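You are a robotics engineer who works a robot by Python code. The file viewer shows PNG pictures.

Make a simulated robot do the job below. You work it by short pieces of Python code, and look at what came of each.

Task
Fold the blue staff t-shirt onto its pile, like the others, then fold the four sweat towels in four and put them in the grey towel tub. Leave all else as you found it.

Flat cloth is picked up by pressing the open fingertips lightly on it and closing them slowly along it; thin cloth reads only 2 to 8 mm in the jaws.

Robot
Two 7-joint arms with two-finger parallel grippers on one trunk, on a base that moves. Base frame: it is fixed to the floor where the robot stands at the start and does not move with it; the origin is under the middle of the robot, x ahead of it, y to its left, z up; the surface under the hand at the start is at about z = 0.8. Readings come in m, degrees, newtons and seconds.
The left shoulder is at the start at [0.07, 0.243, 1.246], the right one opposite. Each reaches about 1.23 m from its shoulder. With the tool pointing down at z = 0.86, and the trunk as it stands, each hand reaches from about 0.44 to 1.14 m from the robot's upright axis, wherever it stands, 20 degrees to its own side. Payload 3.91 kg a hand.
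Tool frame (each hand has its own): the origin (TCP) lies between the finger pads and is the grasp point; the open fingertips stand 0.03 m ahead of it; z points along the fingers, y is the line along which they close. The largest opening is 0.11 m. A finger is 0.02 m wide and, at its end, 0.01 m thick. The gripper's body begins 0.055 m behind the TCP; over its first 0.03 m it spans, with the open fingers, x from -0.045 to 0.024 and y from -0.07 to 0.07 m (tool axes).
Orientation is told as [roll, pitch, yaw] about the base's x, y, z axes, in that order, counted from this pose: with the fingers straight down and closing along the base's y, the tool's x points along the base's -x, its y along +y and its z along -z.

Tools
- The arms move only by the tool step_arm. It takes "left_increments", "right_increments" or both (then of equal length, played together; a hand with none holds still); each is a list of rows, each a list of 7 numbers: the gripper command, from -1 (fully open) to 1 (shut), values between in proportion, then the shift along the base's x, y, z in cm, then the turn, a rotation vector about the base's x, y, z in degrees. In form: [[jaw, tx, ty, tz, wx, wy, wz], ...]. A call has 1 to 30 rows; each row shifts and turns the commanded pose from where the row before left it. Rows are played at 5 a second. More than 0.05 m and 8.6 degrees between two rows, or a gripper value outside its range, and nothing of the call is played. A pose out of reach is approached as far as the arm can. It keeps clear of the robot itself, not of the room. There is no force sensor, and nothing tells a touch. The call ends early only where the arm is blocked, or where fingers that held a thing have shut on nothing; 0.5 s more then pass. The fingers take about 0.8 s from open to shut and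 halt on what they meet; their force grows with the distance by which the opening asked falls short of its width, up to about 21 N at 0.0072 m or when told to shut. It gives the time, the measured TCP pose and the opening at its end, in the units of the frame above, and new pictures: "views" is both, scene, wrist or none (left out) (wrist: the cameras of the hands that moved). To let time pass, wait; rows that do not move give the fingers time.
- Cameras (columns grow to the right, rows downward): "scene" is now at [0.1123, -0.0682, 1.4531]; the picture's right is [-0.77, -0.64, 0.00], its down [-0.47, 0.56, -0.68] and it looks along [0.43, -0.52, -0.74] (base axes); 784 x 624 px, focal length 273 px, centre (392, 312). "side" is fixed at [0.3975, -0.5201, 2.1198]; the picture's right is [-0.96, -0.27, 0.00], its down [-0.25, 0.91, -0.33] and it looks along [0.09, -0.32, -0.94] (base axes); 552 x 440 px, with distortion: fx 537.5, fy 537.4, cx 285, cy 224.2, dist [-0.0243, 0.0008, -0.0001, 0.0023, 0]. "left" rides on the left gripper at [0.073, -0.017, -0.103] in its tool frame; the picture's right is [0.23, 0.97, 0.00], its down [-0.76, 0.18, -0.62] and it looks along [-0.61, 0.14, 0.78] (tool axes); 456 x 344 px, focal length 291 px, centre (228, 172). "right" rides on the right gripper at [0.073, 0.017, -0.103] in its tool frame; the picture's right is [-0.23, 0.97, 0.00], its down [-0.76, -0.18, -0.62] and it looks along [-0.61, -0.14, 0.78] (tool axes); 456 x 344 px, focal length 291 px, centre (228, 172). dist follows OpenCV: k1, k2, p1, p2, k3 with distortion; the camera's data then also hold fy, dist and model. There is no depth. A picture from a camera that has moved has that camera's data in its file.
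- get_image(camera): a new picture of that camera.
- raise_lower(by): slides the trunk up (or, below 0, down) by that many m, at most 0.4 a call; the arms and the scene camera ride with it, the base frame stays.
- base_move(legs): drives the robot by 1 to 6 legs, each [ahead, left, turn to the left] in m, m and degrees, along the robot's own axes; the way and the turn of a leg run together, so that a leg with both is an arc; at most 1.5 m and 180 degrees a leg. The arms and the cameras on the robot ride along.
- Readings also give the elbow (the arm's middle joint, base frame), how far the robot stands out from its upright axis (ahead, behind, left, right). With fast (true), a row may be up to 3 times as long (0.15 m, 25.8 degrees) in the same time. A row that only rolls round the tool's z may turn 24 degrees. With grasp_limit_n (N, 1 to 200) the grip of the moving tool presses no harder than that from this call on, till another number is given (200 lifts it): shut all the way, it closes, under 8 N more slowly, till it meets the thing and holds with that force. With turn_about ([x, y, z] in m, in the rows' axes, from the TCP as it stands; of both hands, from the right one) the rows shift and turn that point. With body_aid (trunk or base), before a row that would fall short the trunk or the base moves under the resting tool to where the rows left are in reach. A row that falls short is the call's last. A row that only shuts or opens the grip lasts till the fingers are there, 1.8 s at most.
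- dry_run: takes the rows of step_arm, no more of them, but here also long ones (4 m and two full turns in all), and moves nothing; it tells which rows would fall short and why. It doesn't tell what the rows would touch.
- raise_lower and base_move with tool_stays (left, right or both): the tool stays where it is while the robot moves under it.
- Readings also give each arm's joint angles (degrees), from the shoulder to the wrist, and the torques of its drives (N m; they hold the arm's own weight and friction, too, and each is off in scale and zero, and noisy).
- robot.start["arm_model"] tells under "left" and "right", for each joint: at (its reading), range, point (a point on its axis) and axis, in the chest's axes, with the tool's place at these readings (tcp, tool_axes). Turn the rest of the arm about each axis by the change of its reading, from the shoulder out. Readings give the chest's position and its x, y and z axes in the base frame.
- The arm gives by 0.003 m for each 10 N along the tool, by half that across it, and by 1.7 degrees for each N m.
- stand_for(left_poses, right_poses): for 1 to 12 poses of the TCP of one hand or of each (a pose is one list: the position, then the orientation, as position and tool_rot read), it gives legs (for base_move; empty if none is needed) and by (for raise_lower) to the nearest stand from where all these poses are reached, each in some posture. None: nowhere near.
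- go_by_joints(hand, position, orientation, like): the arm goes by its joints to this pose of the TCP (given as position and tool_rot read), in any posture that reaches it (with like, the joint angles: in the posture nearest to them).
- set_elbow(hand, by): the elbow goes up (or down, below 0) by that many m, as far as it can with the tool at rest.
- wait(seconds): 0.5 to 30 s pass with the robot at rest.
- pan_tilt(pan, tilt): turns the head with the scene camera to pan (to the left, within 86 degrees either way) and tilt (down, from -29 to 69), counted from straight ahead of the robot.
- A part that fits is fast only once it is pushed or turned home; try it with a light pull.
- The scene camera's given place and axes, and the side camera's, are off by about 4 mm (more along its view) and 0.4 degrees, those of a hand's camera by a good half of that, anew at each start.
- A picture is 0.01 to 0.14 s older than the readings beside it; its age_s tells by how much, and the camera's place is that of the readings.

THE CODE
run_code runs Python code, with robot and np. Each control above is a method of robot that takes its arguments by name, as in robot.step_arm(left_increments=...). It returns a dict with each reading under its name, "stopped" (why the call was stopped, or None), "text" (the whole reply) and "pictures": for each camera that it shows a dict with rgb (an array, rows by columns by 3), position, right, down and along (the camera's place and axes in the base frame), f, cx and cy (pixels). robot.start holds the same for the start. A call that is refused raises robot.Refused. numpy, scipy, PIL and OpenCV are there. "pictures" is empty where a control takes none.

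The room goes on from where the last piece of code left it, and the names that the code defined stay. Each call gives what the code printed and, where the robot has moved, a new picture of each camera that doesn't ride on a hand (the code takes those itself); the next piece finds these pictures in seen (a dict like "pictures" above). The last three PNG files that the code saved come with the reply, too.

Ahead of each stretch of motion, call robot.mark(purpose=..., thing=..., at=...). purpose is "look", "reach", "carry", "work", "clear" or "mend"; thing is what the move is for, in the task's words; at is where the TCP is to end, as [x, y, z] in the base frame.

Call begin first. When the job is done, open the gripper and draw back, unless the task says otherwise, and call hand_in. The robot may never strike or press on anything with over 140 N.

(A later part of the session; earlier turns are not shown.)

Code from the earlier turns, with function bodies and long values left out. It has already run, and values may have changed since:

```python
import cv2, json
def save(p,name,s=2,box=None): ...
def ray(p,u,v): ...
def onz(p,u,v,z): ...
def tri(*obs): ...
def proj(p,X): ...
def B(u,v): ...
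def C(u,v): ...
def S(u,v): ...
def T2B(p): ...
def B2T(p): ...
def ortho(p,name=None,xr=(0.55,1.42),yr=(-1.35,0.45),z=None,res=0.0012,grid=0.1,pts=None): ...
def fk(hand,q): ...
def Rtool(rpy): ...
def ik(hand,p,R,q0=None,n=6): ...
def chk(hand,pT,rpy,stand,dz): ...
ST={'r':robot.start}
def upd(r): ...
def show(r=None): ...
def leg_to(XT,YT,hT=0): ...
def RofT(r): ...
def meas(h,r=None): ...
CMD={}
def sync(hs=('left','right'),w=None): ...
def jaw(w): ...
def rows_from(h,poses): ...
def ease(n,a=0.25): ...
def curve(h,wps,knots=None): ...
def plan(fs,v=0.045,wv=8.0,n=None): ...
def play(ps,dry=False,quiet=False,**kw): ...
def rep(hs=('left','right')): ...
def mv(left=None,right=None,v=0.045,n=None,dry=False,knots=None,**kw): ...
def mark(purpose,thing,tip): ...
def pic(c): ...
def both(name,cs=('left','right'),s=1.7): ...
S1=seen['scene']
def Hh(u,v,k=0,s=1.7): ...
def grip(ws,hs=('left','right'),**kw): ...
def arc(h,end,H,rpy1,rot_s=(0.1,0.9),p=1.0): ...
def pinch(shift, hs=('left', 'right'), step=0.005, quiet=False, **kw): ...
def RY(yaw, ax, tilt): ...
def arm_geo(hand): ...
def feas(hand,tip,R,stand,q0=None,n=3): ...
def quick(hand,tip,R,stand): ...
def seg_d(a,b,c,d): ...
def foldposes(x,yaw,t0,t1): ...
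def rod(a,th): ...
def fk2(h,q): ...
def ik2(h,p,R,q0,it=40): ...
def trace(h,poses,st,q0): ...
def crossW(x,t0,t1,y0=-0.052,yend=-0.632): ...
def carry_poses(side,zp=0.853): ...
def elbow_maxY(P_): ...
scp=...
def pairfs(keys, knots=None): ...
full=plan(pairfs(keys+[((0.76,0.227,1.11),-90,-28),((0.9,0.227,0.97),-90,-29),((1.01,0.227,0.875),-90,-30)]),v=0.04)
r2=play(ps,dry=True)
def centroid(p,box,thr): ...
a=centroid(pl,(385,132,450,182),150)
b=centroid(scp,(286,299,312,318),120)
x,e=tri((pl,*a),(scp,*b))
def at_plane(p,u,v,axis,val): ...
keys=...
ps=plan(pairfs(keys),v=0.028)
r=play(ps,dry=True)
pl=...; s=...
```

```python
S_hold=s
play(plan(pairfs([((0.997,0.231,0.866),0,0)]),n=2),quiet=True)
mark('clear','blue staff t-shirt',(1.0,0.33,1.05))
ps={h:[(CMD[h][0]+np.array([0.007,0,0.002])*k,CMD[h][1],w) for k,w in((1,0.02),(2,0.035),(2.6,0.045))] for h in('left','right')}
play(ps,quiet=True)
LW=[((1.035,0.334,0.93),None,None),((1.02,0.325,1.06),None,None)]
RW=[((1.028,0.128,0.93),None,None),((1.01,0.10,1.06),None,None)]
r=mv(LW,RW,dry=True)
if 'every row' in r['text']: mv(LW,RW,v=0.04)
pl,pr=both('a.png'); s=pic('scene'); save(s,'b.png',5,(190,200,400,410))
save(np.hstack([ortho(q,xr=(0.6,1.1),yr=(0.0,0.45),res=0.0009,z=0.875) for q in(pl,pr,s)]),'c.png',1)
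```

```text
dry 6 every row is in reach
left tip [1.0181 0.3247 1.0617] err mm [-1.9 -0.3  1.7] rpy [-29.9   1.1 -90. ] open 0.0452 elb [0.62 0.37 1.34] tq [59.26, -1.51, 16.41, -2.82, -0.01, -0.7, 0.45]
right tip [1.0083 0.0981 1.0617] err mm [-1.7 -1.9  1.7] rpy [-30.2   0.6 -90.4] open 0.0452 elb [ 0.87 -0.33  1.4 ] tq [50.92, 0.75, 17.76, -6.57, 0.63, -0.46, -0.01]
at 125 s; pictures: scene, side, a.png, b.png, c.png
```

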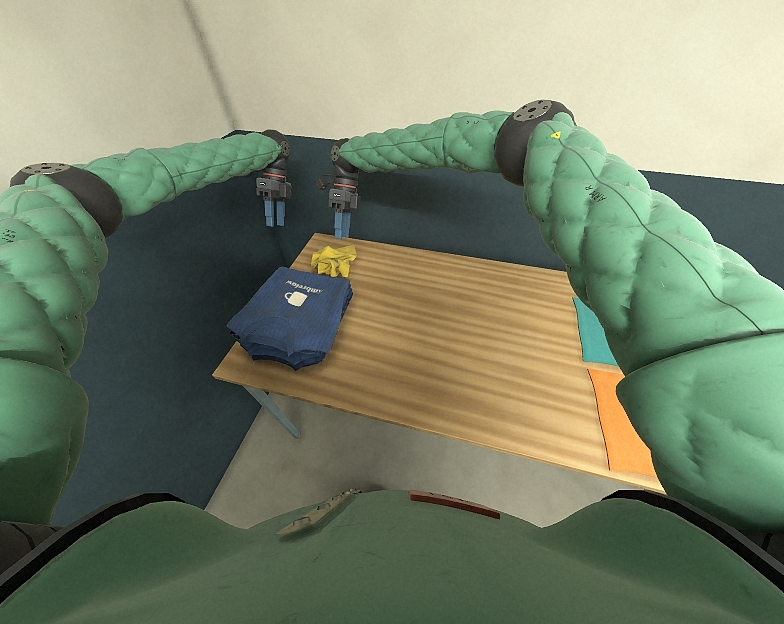

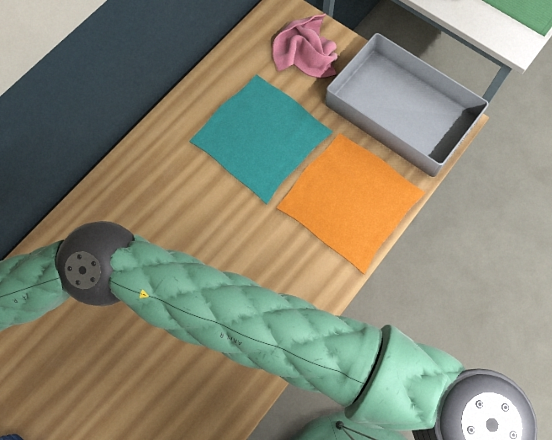

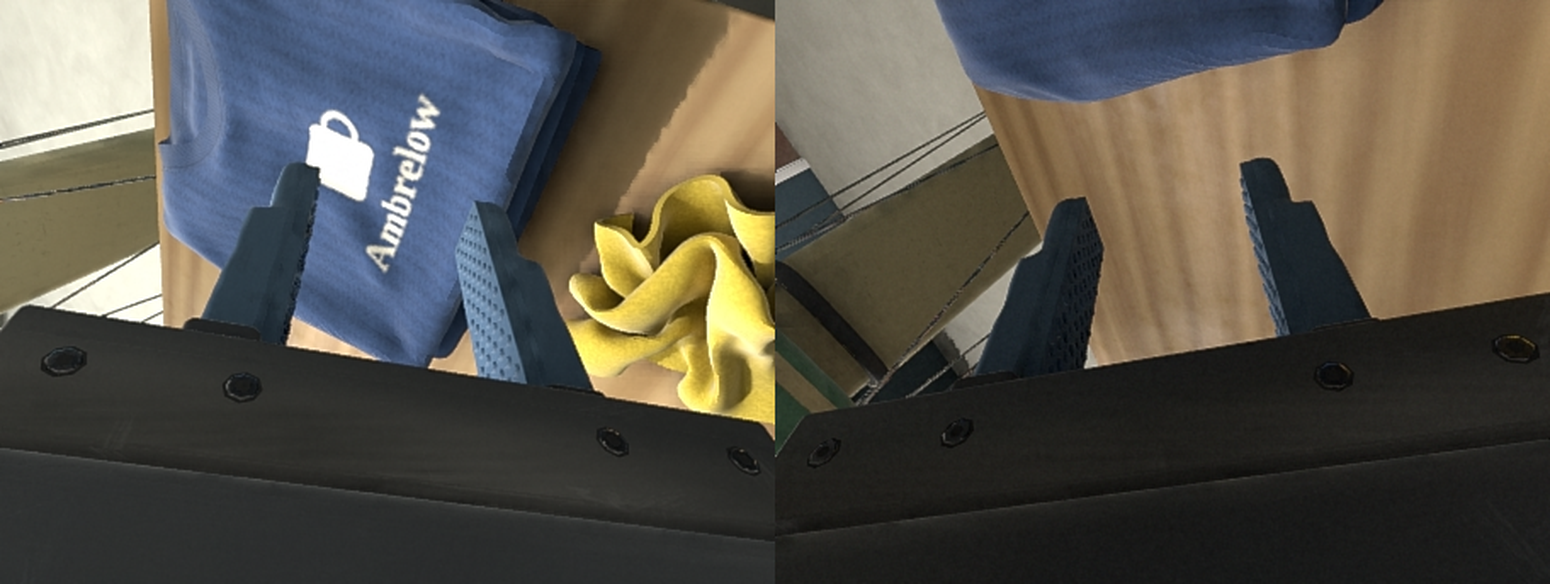

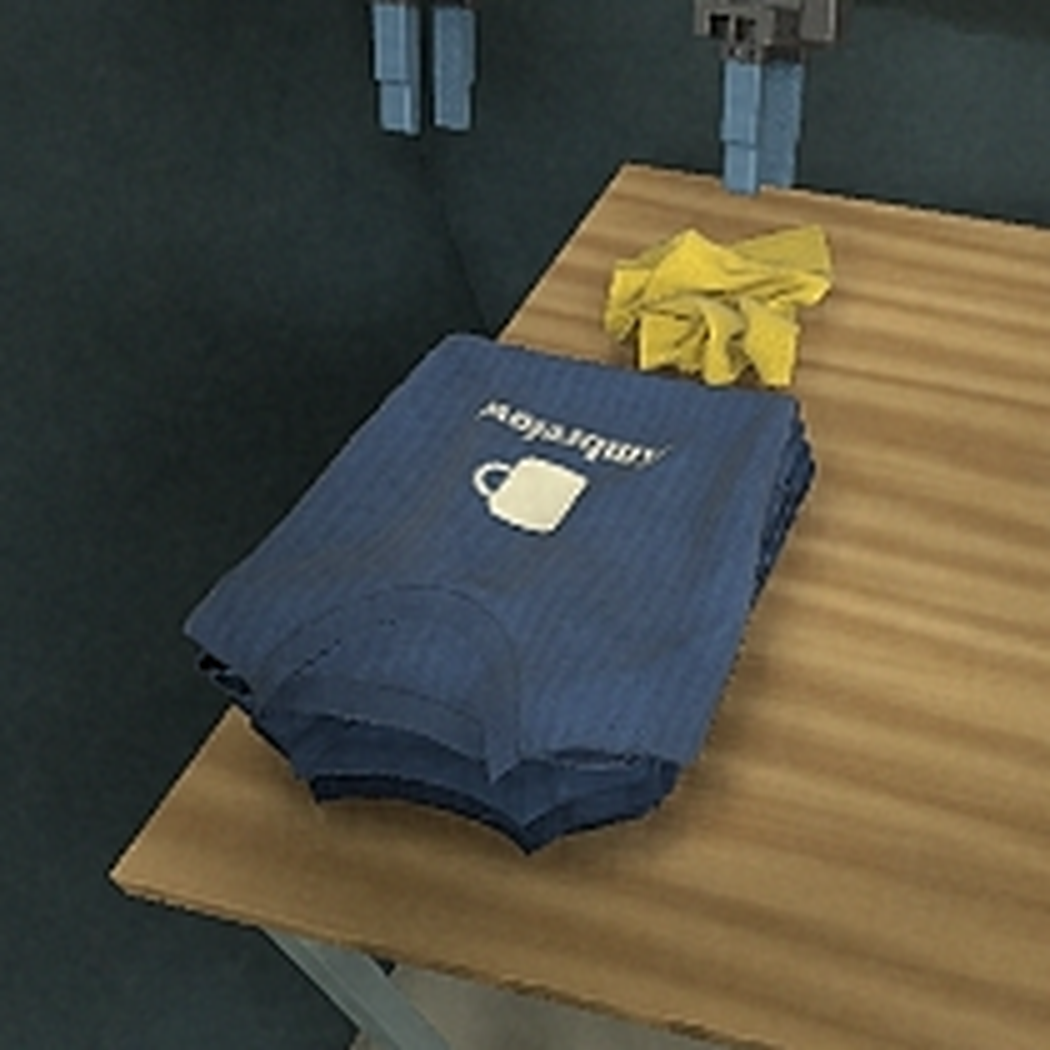

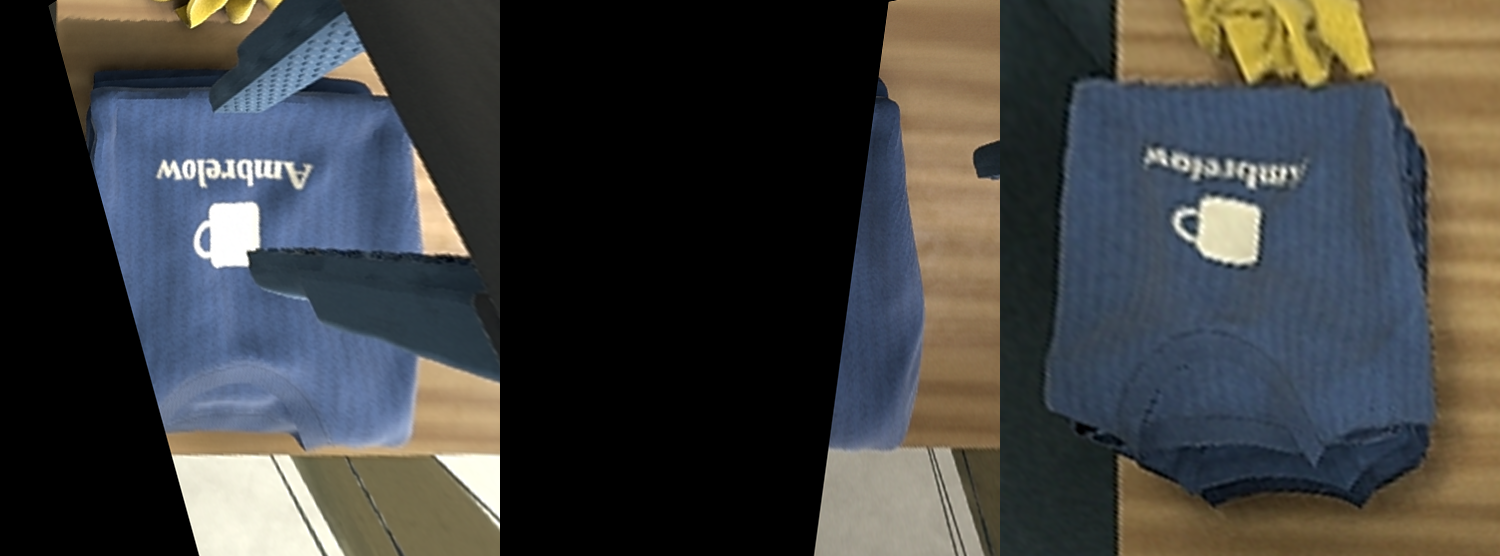

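```python
def Sb(u,v): return (190+u/5-.5,200+v/5-.5)
a=centroid(pl,(176,62,222,122),225); b=centroid(s,(284,290,310,308),150)
for n_,u1,u2 in(('mug handle',Hh(343,125),Sb(487,478)),('collar tip R',Hh(159,144),Sb(495,781)),('A',Hh(383,270),Sb(658,455)),('w',Hh(430,95),Sb(484,408)),('shoulder R',Hh(168,228),Sb(692,762)),('neck low',Hh(222,95),Sb(430,580))):
    x,e=tri((pl,*u1),(s,*u2)); print(n_,B2T(x).round(3),e)
for z in(0.865,0.875,0.885,0.895): print(z,'shoulder L',B2T(onz(s,*Sb(184,630),z)).round(3),'collar tip L',B2T(onz(s,*Sb(256,714),z)).round(3))
save(pl,'a.png',3); save(pr,'b.png',3)
```

```text
mug handle [0.892 0.275 0.885] [0.0027, 0.0027]
collar tip R [0.686 0.17  0.867] [0.0002, 0.0002]
A [0.948 0.176 0.878] [0.0034, 0.0034]
w [0.951 0.313 0.885] [0.0012, 0.0012]
shoulder R [0.712 0.073 0.873] [0.0157, 0.0157]
neck low [0.793 0.26  0.898] [0.0006, 0.0006]
0.865 shoulder L [0.738 0.416 0.865] collar tip L [0.693 0.335 0.865]
0.875 shoulder L [0.733 0.407 0.875] collar tip L [0.689 0.327 0.875]
0.885 shoulder L [0.728 0.398 0.885] collar tip L [0.684 0.319 0.885]
0.895 shoulder L [0.722 0.389 0.895] collar tip L [0.679 0.311 0.895]
at 125 s; pictures: a.png, b.png
```

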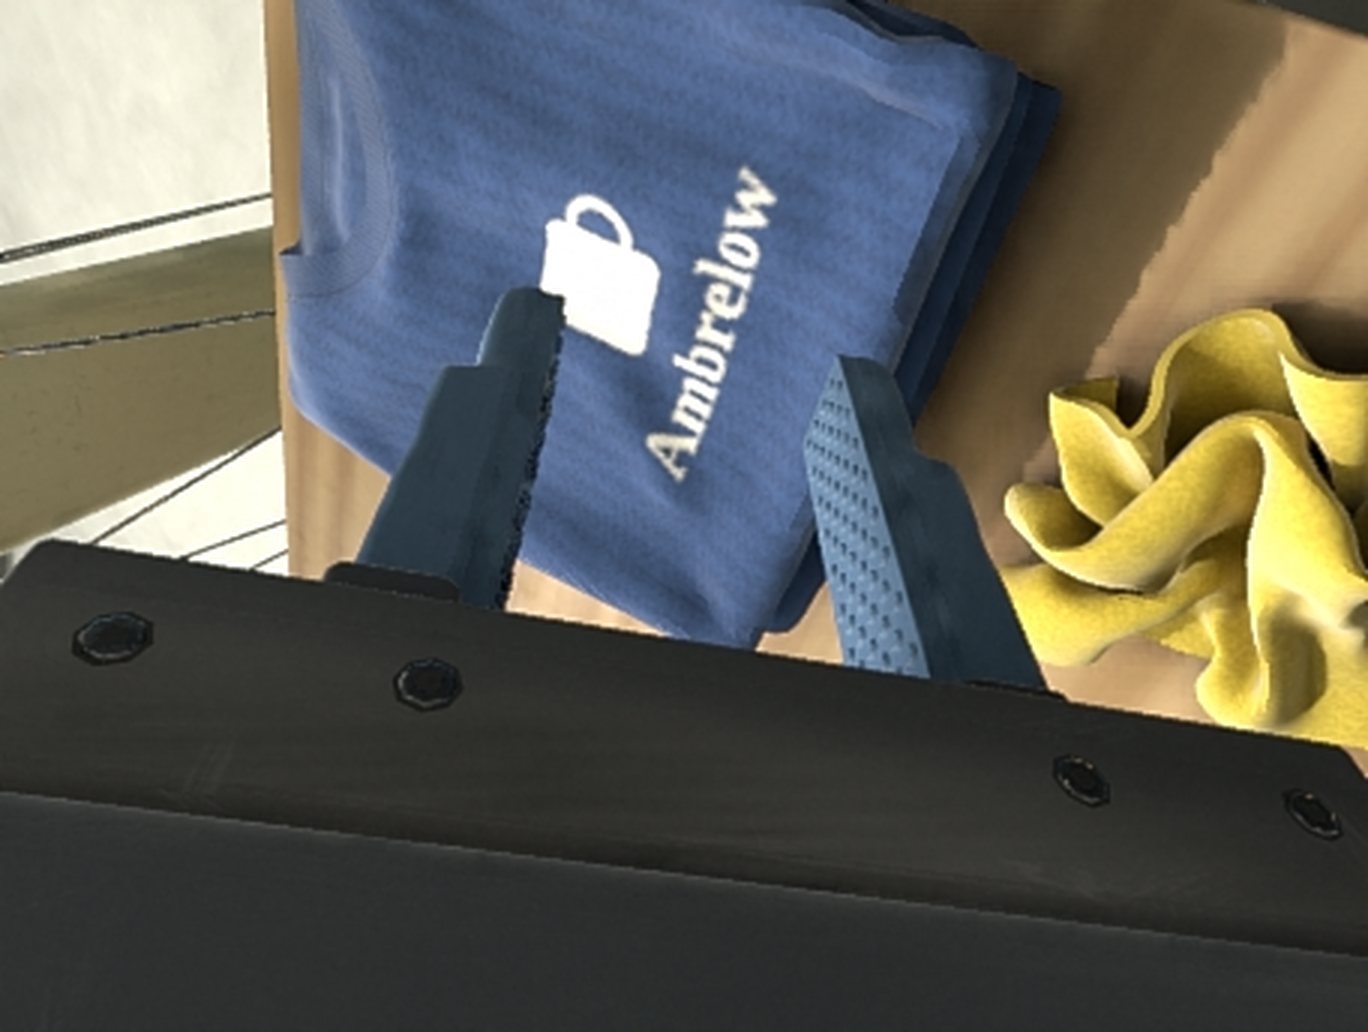

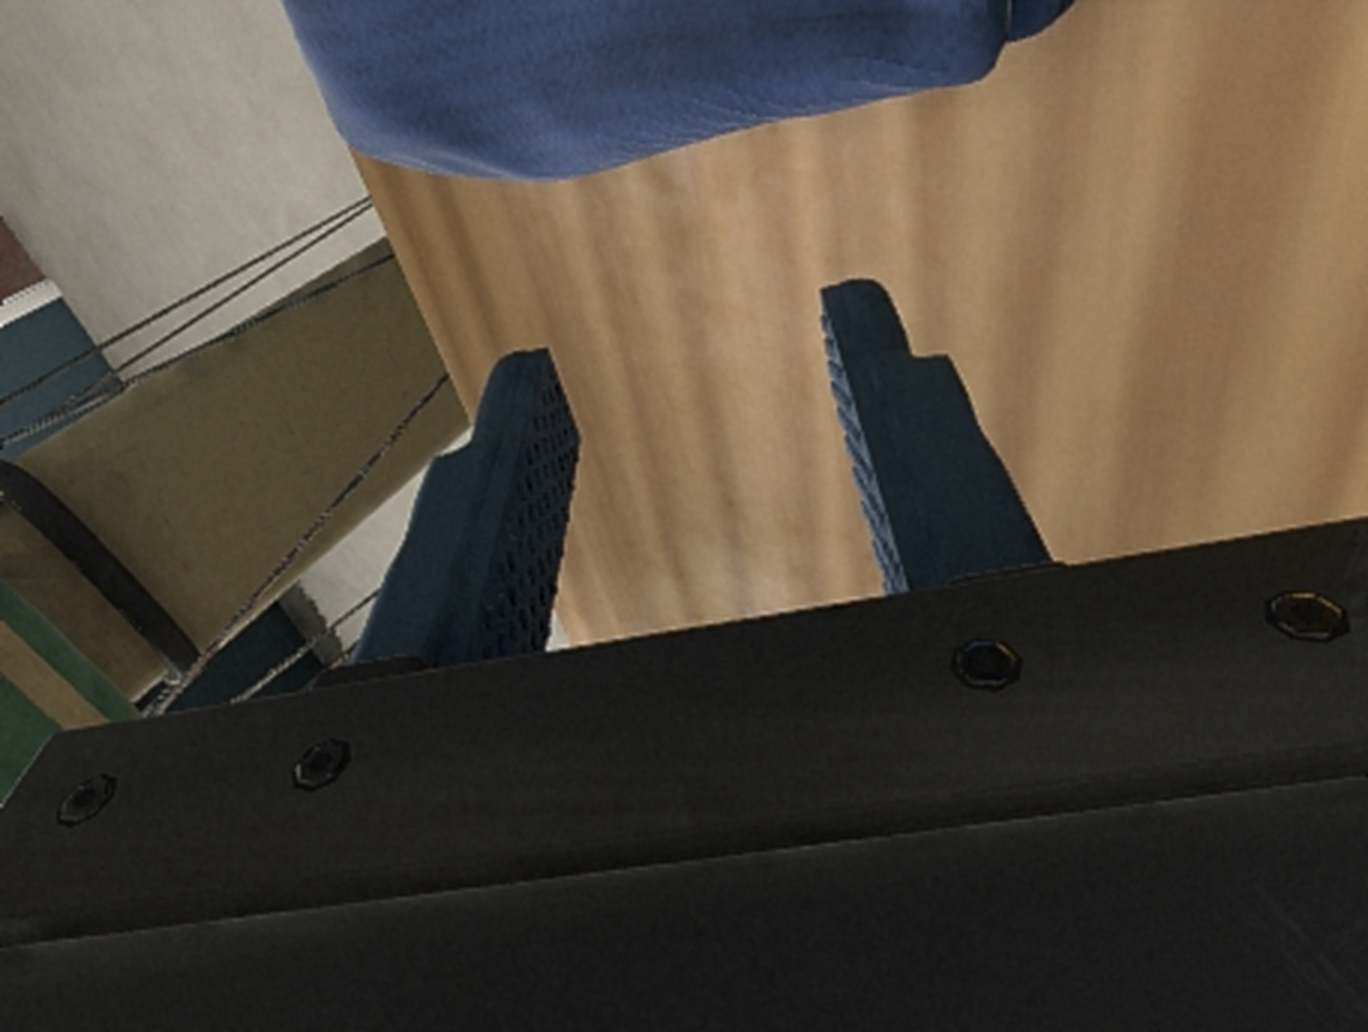

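```python
RV=Rtool((0,0,-90))
LW=[((0.90,0.41,1.0),RY(-90,'y',14),0.08),((0.79,0.435,0.92),RV,0.08),((0.785,0.432,0.861),RV,0.08)]
RW=[((0.90,0.055,1.0),RY(-90,'y',14),0.08),((0.79,0.032,0.92),RV,0.08),((0.785,0.035,0.861),RV,0.08)]
mv(LW+[((0.785,0.368,0.861),RV,0.08)],RW+[((0.785,0.10,0.861),RV,0.08)],dry=True)
st=(0.2214,-0.2634,14.15,0.12); r=ST['r']
L_=trace('left',[(w[0],w[1]) for w in LW],st,r['left_joint angles']); print([round(elbow_maxY(a[2]),3) for a in L_],[a[1].round() for a in L_])
R_=trace('right',[(w[0],w[1]) for w in RW],st,r['right_joint angles']); print([a[1].round() for a in R_])
```

```text
dry 14 right hand would fall short: row 9, 10, 11 (row 9: joint 3, 7 at its end (1 is at the shoulder); short by 0.019 m and 2.0 degrees; another posture of the arm reaches the last pose; with body_aid the robot looks for a place from which the rows are in reach)
[np.float64(0.478), np.float64(0.524), np.float64(0.52)] [array([ 84.,  53., -97.,  79.,  92., -91., -78.]), array([ 77.,  69., -98.,  96.,  83., -71., -75.]), array([  73.,   67., -100.,   94.,   81.,  -66.,  -74.])]
[array([ 101.,    7., -124.,   84.,  123.,  -62.,  166.]), array([ 114.,   -9., -145.,   99.,  132.,  -33.,  170.]), array([ 106.,   -9., -145.,   94.,  128.,  -34.,  170.])]
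at 125 s; pictures: scene, side
```

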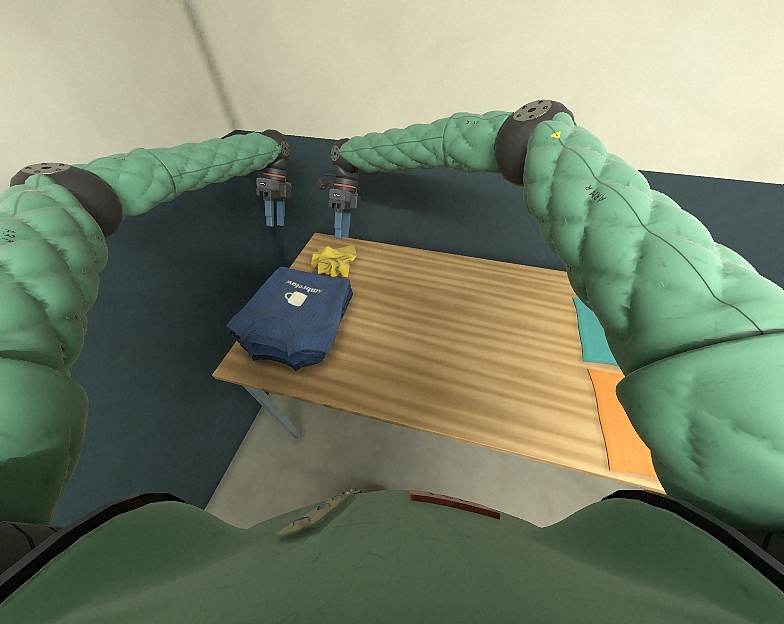

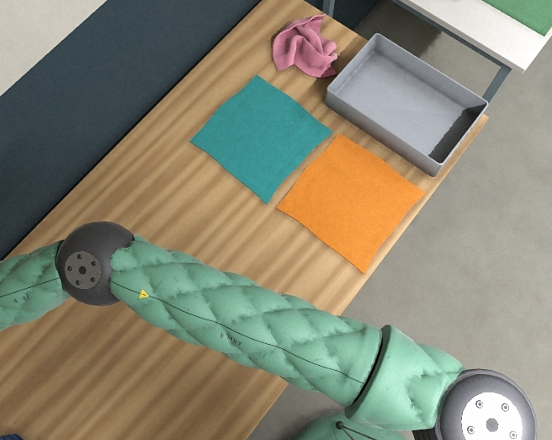

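```python
RV2=Rtool((0,0,90))
LW=[((0.95,0.38,1.03),RY(-90,'y',20),0.06),((0.86,0.425,0.98),RY(-90,'y',8),0.075),((0.795,0.437,0.92),RV,0.08),((0.785,0.436,0.861),RV,0.08)]
RW=[((0.95,0.06,1.03),RY(-35,'y',18),0.06),((0.86,0.035,0.98),RY(25,'y',6),0.075),((0.795,0.03,0.92),Rtool((0,0,75)),0.08),((0.78,0.033,0.861),RV2,0.08)]
kn=[0,.3,.62,.88,1]
r=mv(LW,RW,dry=True,knots=kn)
if 'every row' in r['text']:
    mark('reach','blue staff t-shirt',LW[-1][0])
    mv(LW,RW,knots=kn); show()
    mv([((0.785,0.368,0.861),None,None)],[((0.78,0.10,0.861),None,None)],dry=True)
    pl,pr=both('a.png'); s=pic('scene'); save(s,'b.png',5,(190,200,400,410))
    save(np.hstack([ortho(q,xr=(0.6,1.1),yr=(0.0,0.5),res=0.0007,z=0.872) for q in(pl,pr)]),'c.png',1)
```

```text
dry 29 every row is in reach
left tip [0.7846 0.4365 0.8608] err mm [-0.4  0.5 -0.2] rpy [ -0.2   0.  -90.2] open 0.0792 elb [0.33 0.52 1.3 ] tq [34.92, 6.73, 19.64, -0.04, -0.09, -0.03, 0.4]
right tip [0.7792 0.0322 0.8609] err mm [-0.8 -0.8 -0.1] rpy [ 0.  0. 90.] open 0.08 elb [ 0.88 -0.39  1.34] tq [41.65, 0.0, 19.17, -1.1, -0.13, -0.1, -0.08]
left T [0.7847 0.4365 0.8908] rpy [ -0.2   0.  -90.2] open 0.0792 elbowT [0.329 0.52  1.297] q [74.6, 68.2, -100.2, 96.1, 80.6, -66.2, -73.9]
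right T [0.7792 0.0322 0.8909] rpy [ 0.  0. 90.] open 0.08 elbowT [ 0.884 -0.392  1.341] q [89.4, 8.3, -120.7, 102.2, 81.5, -59.9, 20.7]
standT [ 0.2214 -0.2634] head 14.15 chest z 1.3646 stopped None t 132.1
dry 2 every row is in reach
at 132 s; pictures: scene, side, a.png, b.png, c.png
```

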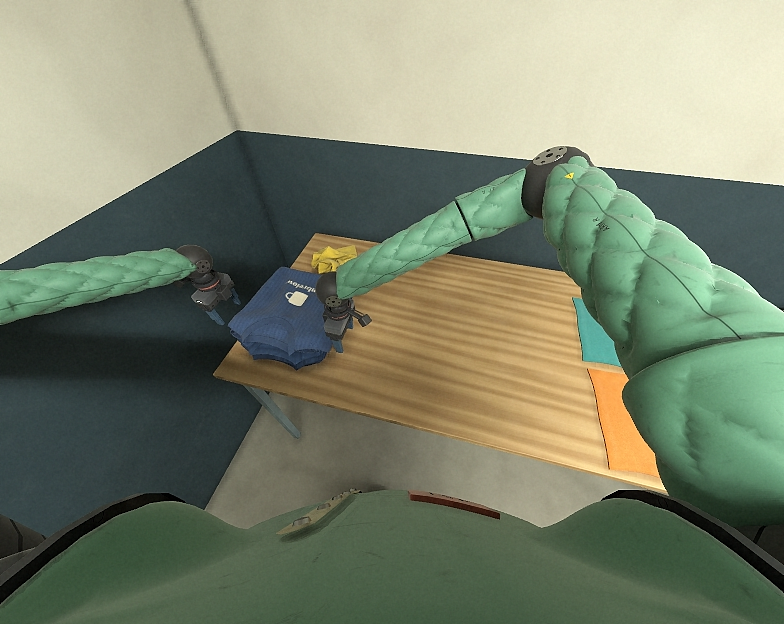

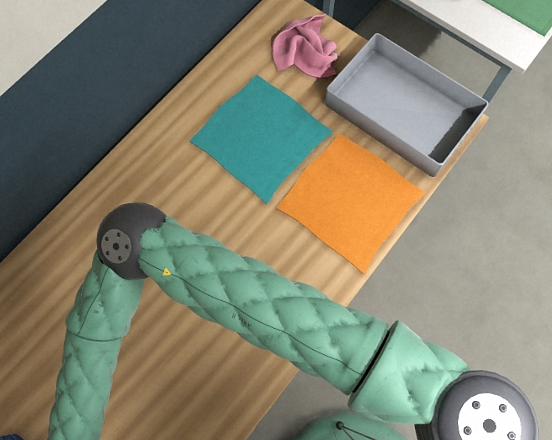

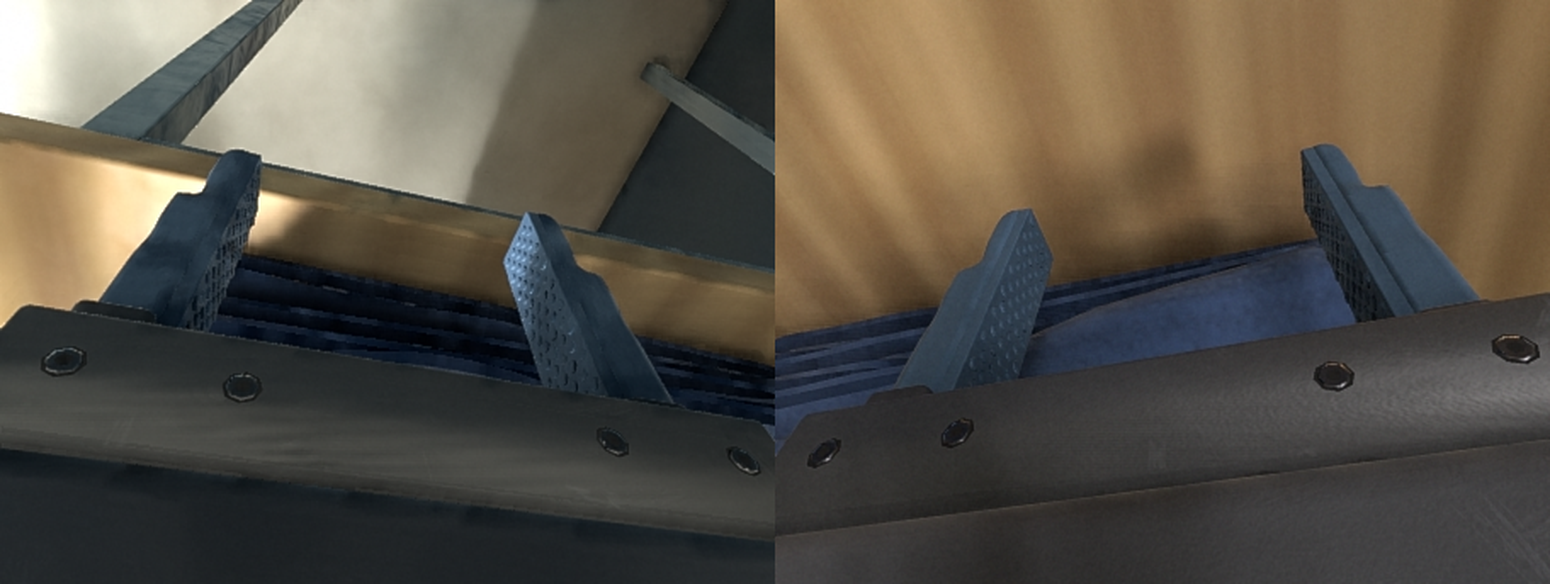

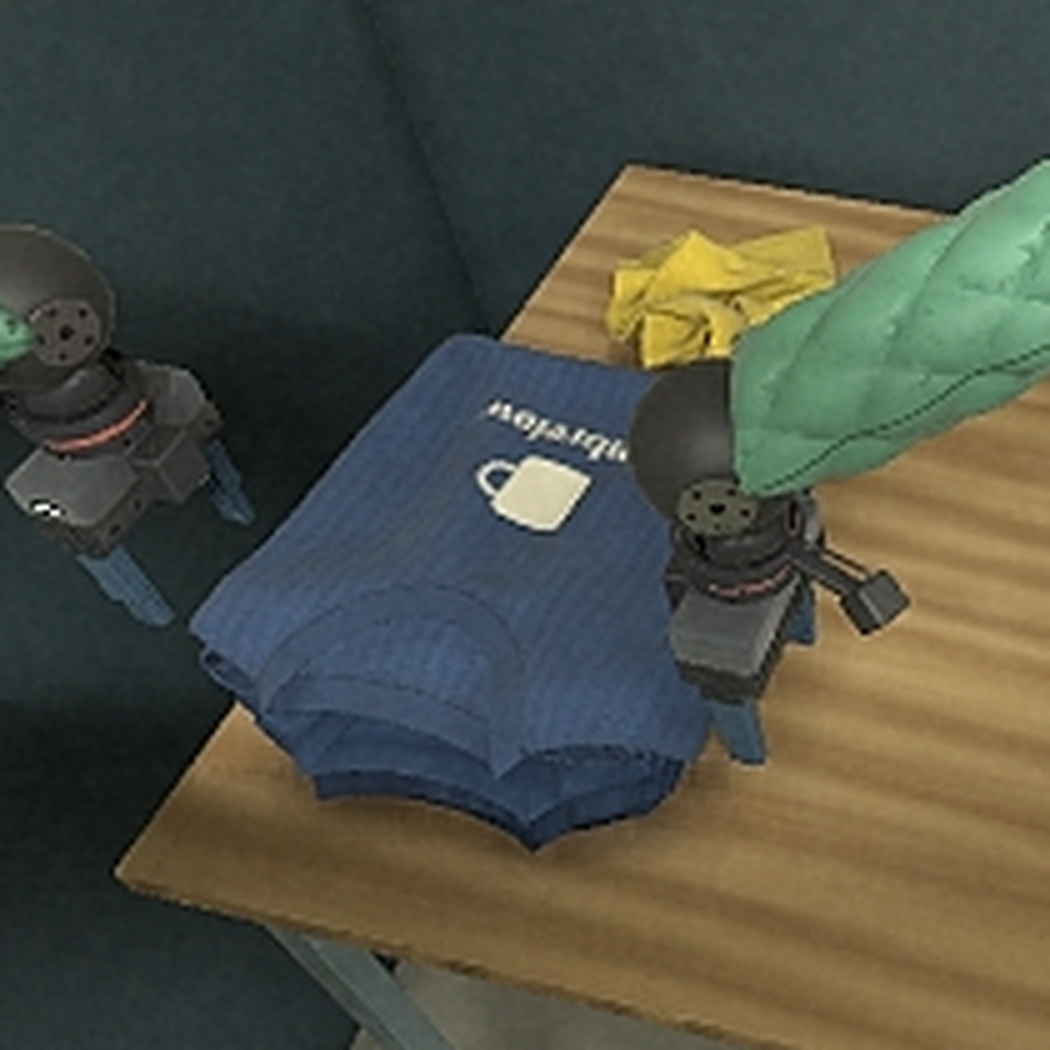

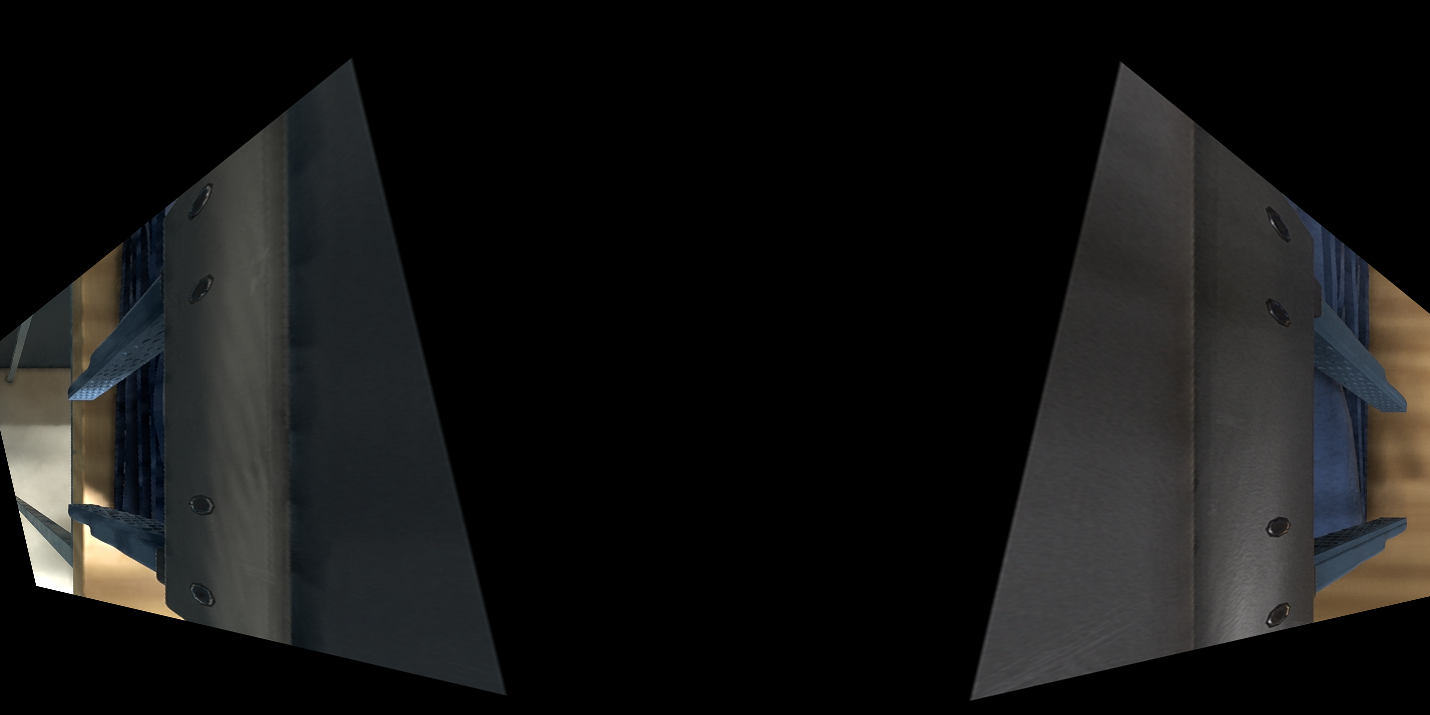

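```python
LW=[((0.785,0.425,0.864),None,None),((0.785,0.41,0.866),None,None),((0.785,0.398,0.866),None,None),((0.785,0.365,0.866),None,None)]
RW=[((0.78,0.048,0.829),None,None),((0.78,0.070,0.830),None,None),((0.78,0.075,0.858),None,None),((0.78,0.108,0.862),None,None)]
mark('work','blue staff t-shirt',LW[-1][0])
mv(LW,RW,knots=[0,.25,.45,.7,1],v=0.012)
pl,pr=both('a.png'); s=pic('scene'); save(s,'b.png',5,(190,200,400,410))
```

```text
left tip [0.7843 0.3658 0.867 ] err mm [-0.7  0.8  1. ] rpy [ -0.1   0.  -90.1] open 0.0792 elb [0.34 0.52 1.29] tq [34.81, 6.64, 18.8, 1.54, 0.09, 0.19, 0.18]
right tip [0.7796 0.1077 0.8622] err mm [-0.4 -0.3  0.2] rpy [ 0.2 -0.2 90. ] open 0.0792 elb [ 0.87 -0.33  1.33] tq [41.91, -2.12, 20.22, -0.5, -0.29, 0.04, -0.09]
at 136 s; pictures: scene, side, a.png, b.png
```

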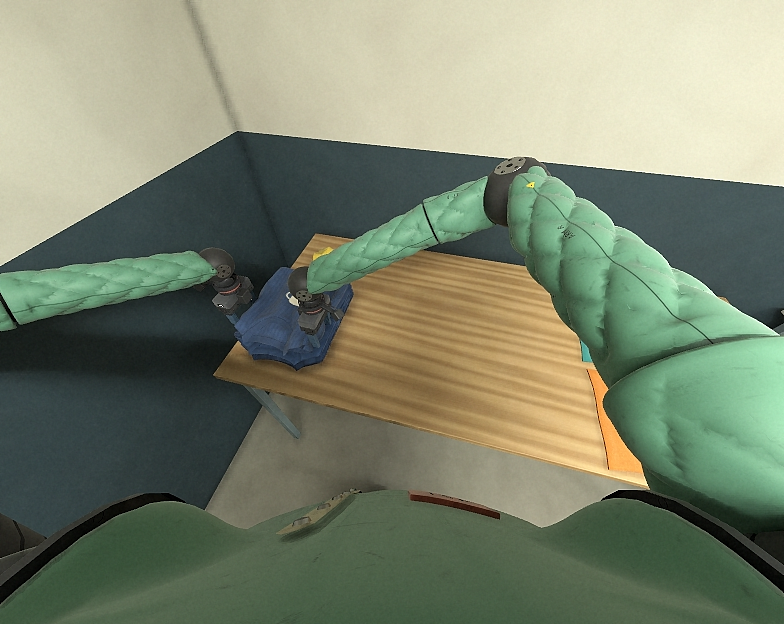

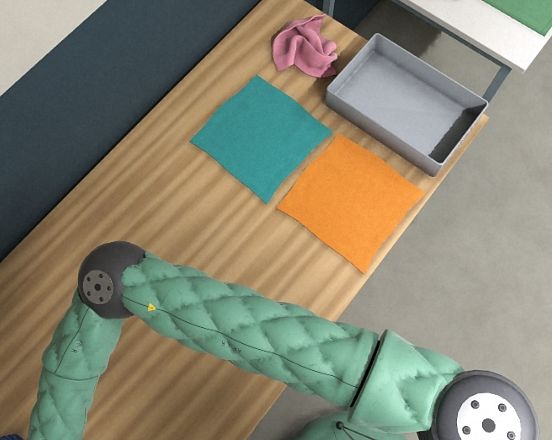

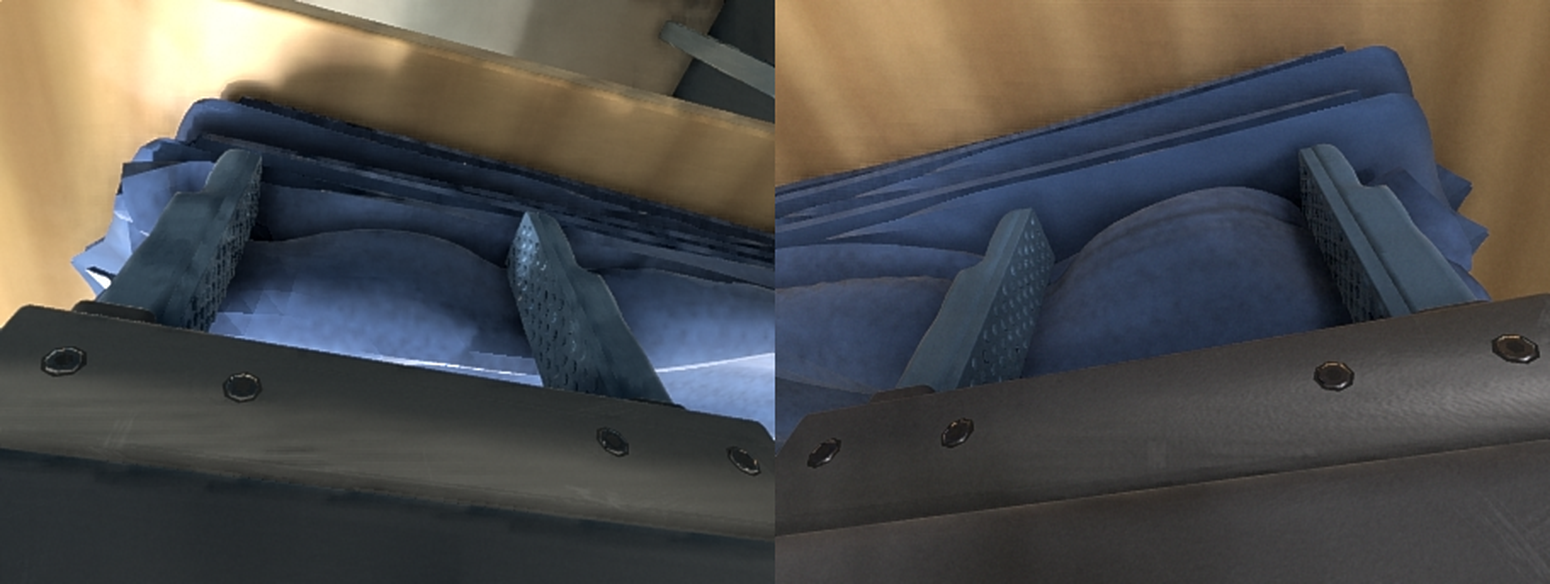

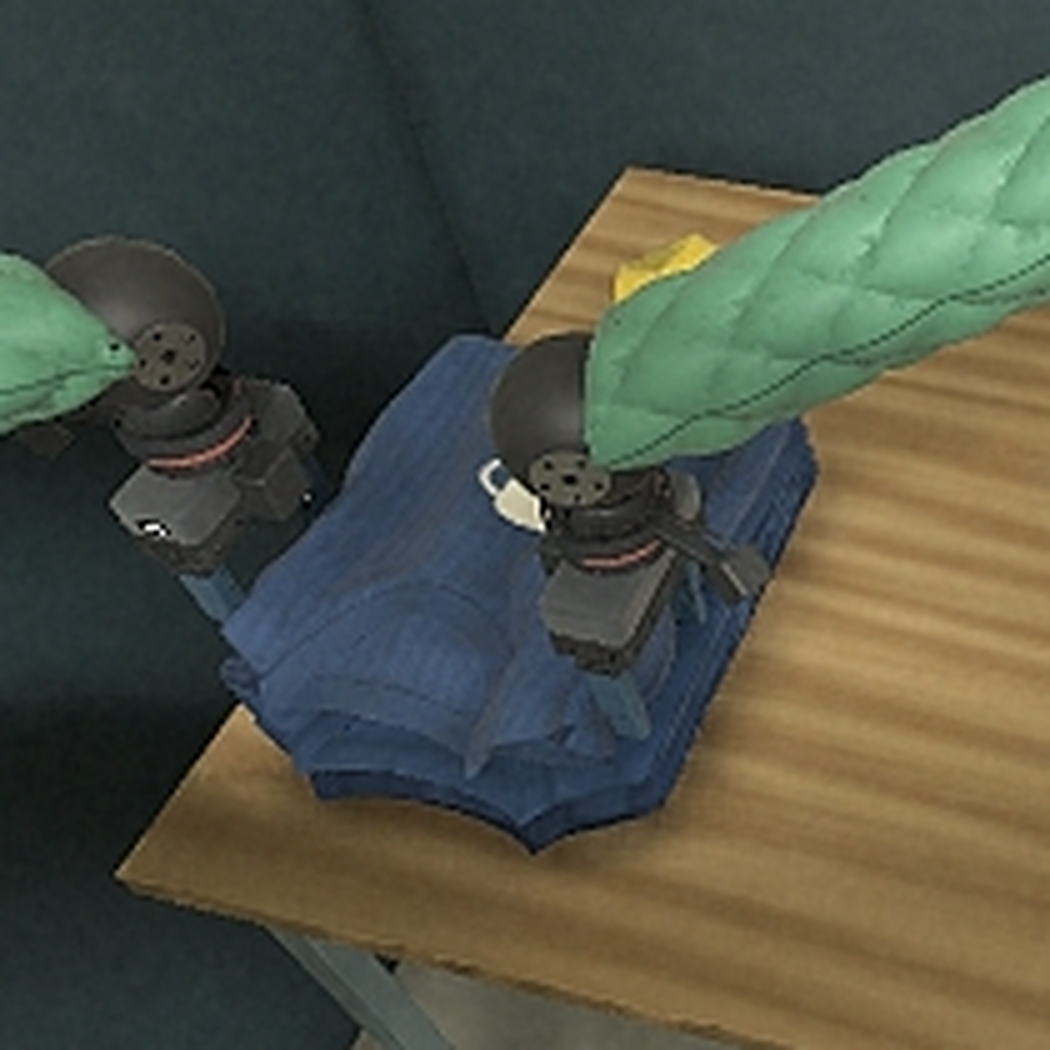

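```python
mark('clear','blue staff t-shirt',(0.80,0.41,0.95))
LW=[((0.785,0.398,0.872),None,None),((0.80,0.405,0.94),RY(-80,'y',0),0.07),((0.95,0.33,1.02),RY(-40,'y',0),0.06),((1.10,0.24,1.02),Rtool((0,-10,0)),0.05)]
RW=[((0.78,0.072,0.868),None,None),((0.785,0.05,0.93),Rtool((0,0,80)),0.07),((0.82,-0.15,0.98),Rtool((0,0,40)),0.06),((0.85,-0.38,0.98),Rtool((0,0,0)),0.05)]
kn=[0,.12,.3,.65,1]
r=mv(LW,RW,dry=True,knots=kn)
if 'every row' in r['text']:
    mv(LW,RW,knots=kn); show()
    pl=pic('left'); save(pl,'a.png',3); s=pic('scene'); save(s,'b.png',5,(190,200,400,410)); ortho(s,'c.png',xr=(0.55,1.35),yr=(0.0,0.45),res=0.0007,grid=0.05,z=0.88);
```

```text
dry 19 every row is in reach
left tip [1.0991 0.2409 1.0198] err mm [-0.9  0.9 -0.2] rpy [-0.1 -9.8 -0. ] open 0.0522 elb [0.58 0.4  1.31] tq [56.16, 0.44, 20.8, -1.32, -0.03, 0.28, 0.28]
right tip [ 0.849  -0.3803  0.9808] err mm [-1.  -0.3  0.8] rpy [0.1 0.  0. ] open 0.0522 elb [ 0.76 -0.84  1.4 ] tq [27.41, -6.17, 17.4, 0.77, -0.01, -0.15, -0.16]
left T [1.094  0.241  1.0494] rpy [-0.1 -9.8 -0. ] open 0.0522 elbowT [0.581 0.403 1.311] q [83.3, 39.2, -91.9, 76.6, 82.1, -73.4, 24.4]
right T [ 0.849  -0.3804  1.0108] rpy [0.1 0.  0. ] open 0.0522 elbowT [ 0.755 -0.837  1.403] q [101.1, 58.7, -123.5, 128.4, 78.6, -67.5, 84.5]
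standT [ 0.2214 -0.2634] head 14.15 chest z 1.3632 stopped None t 141.4
at 141 s; pictures: scene, side, a.png, b.png, c.png
```

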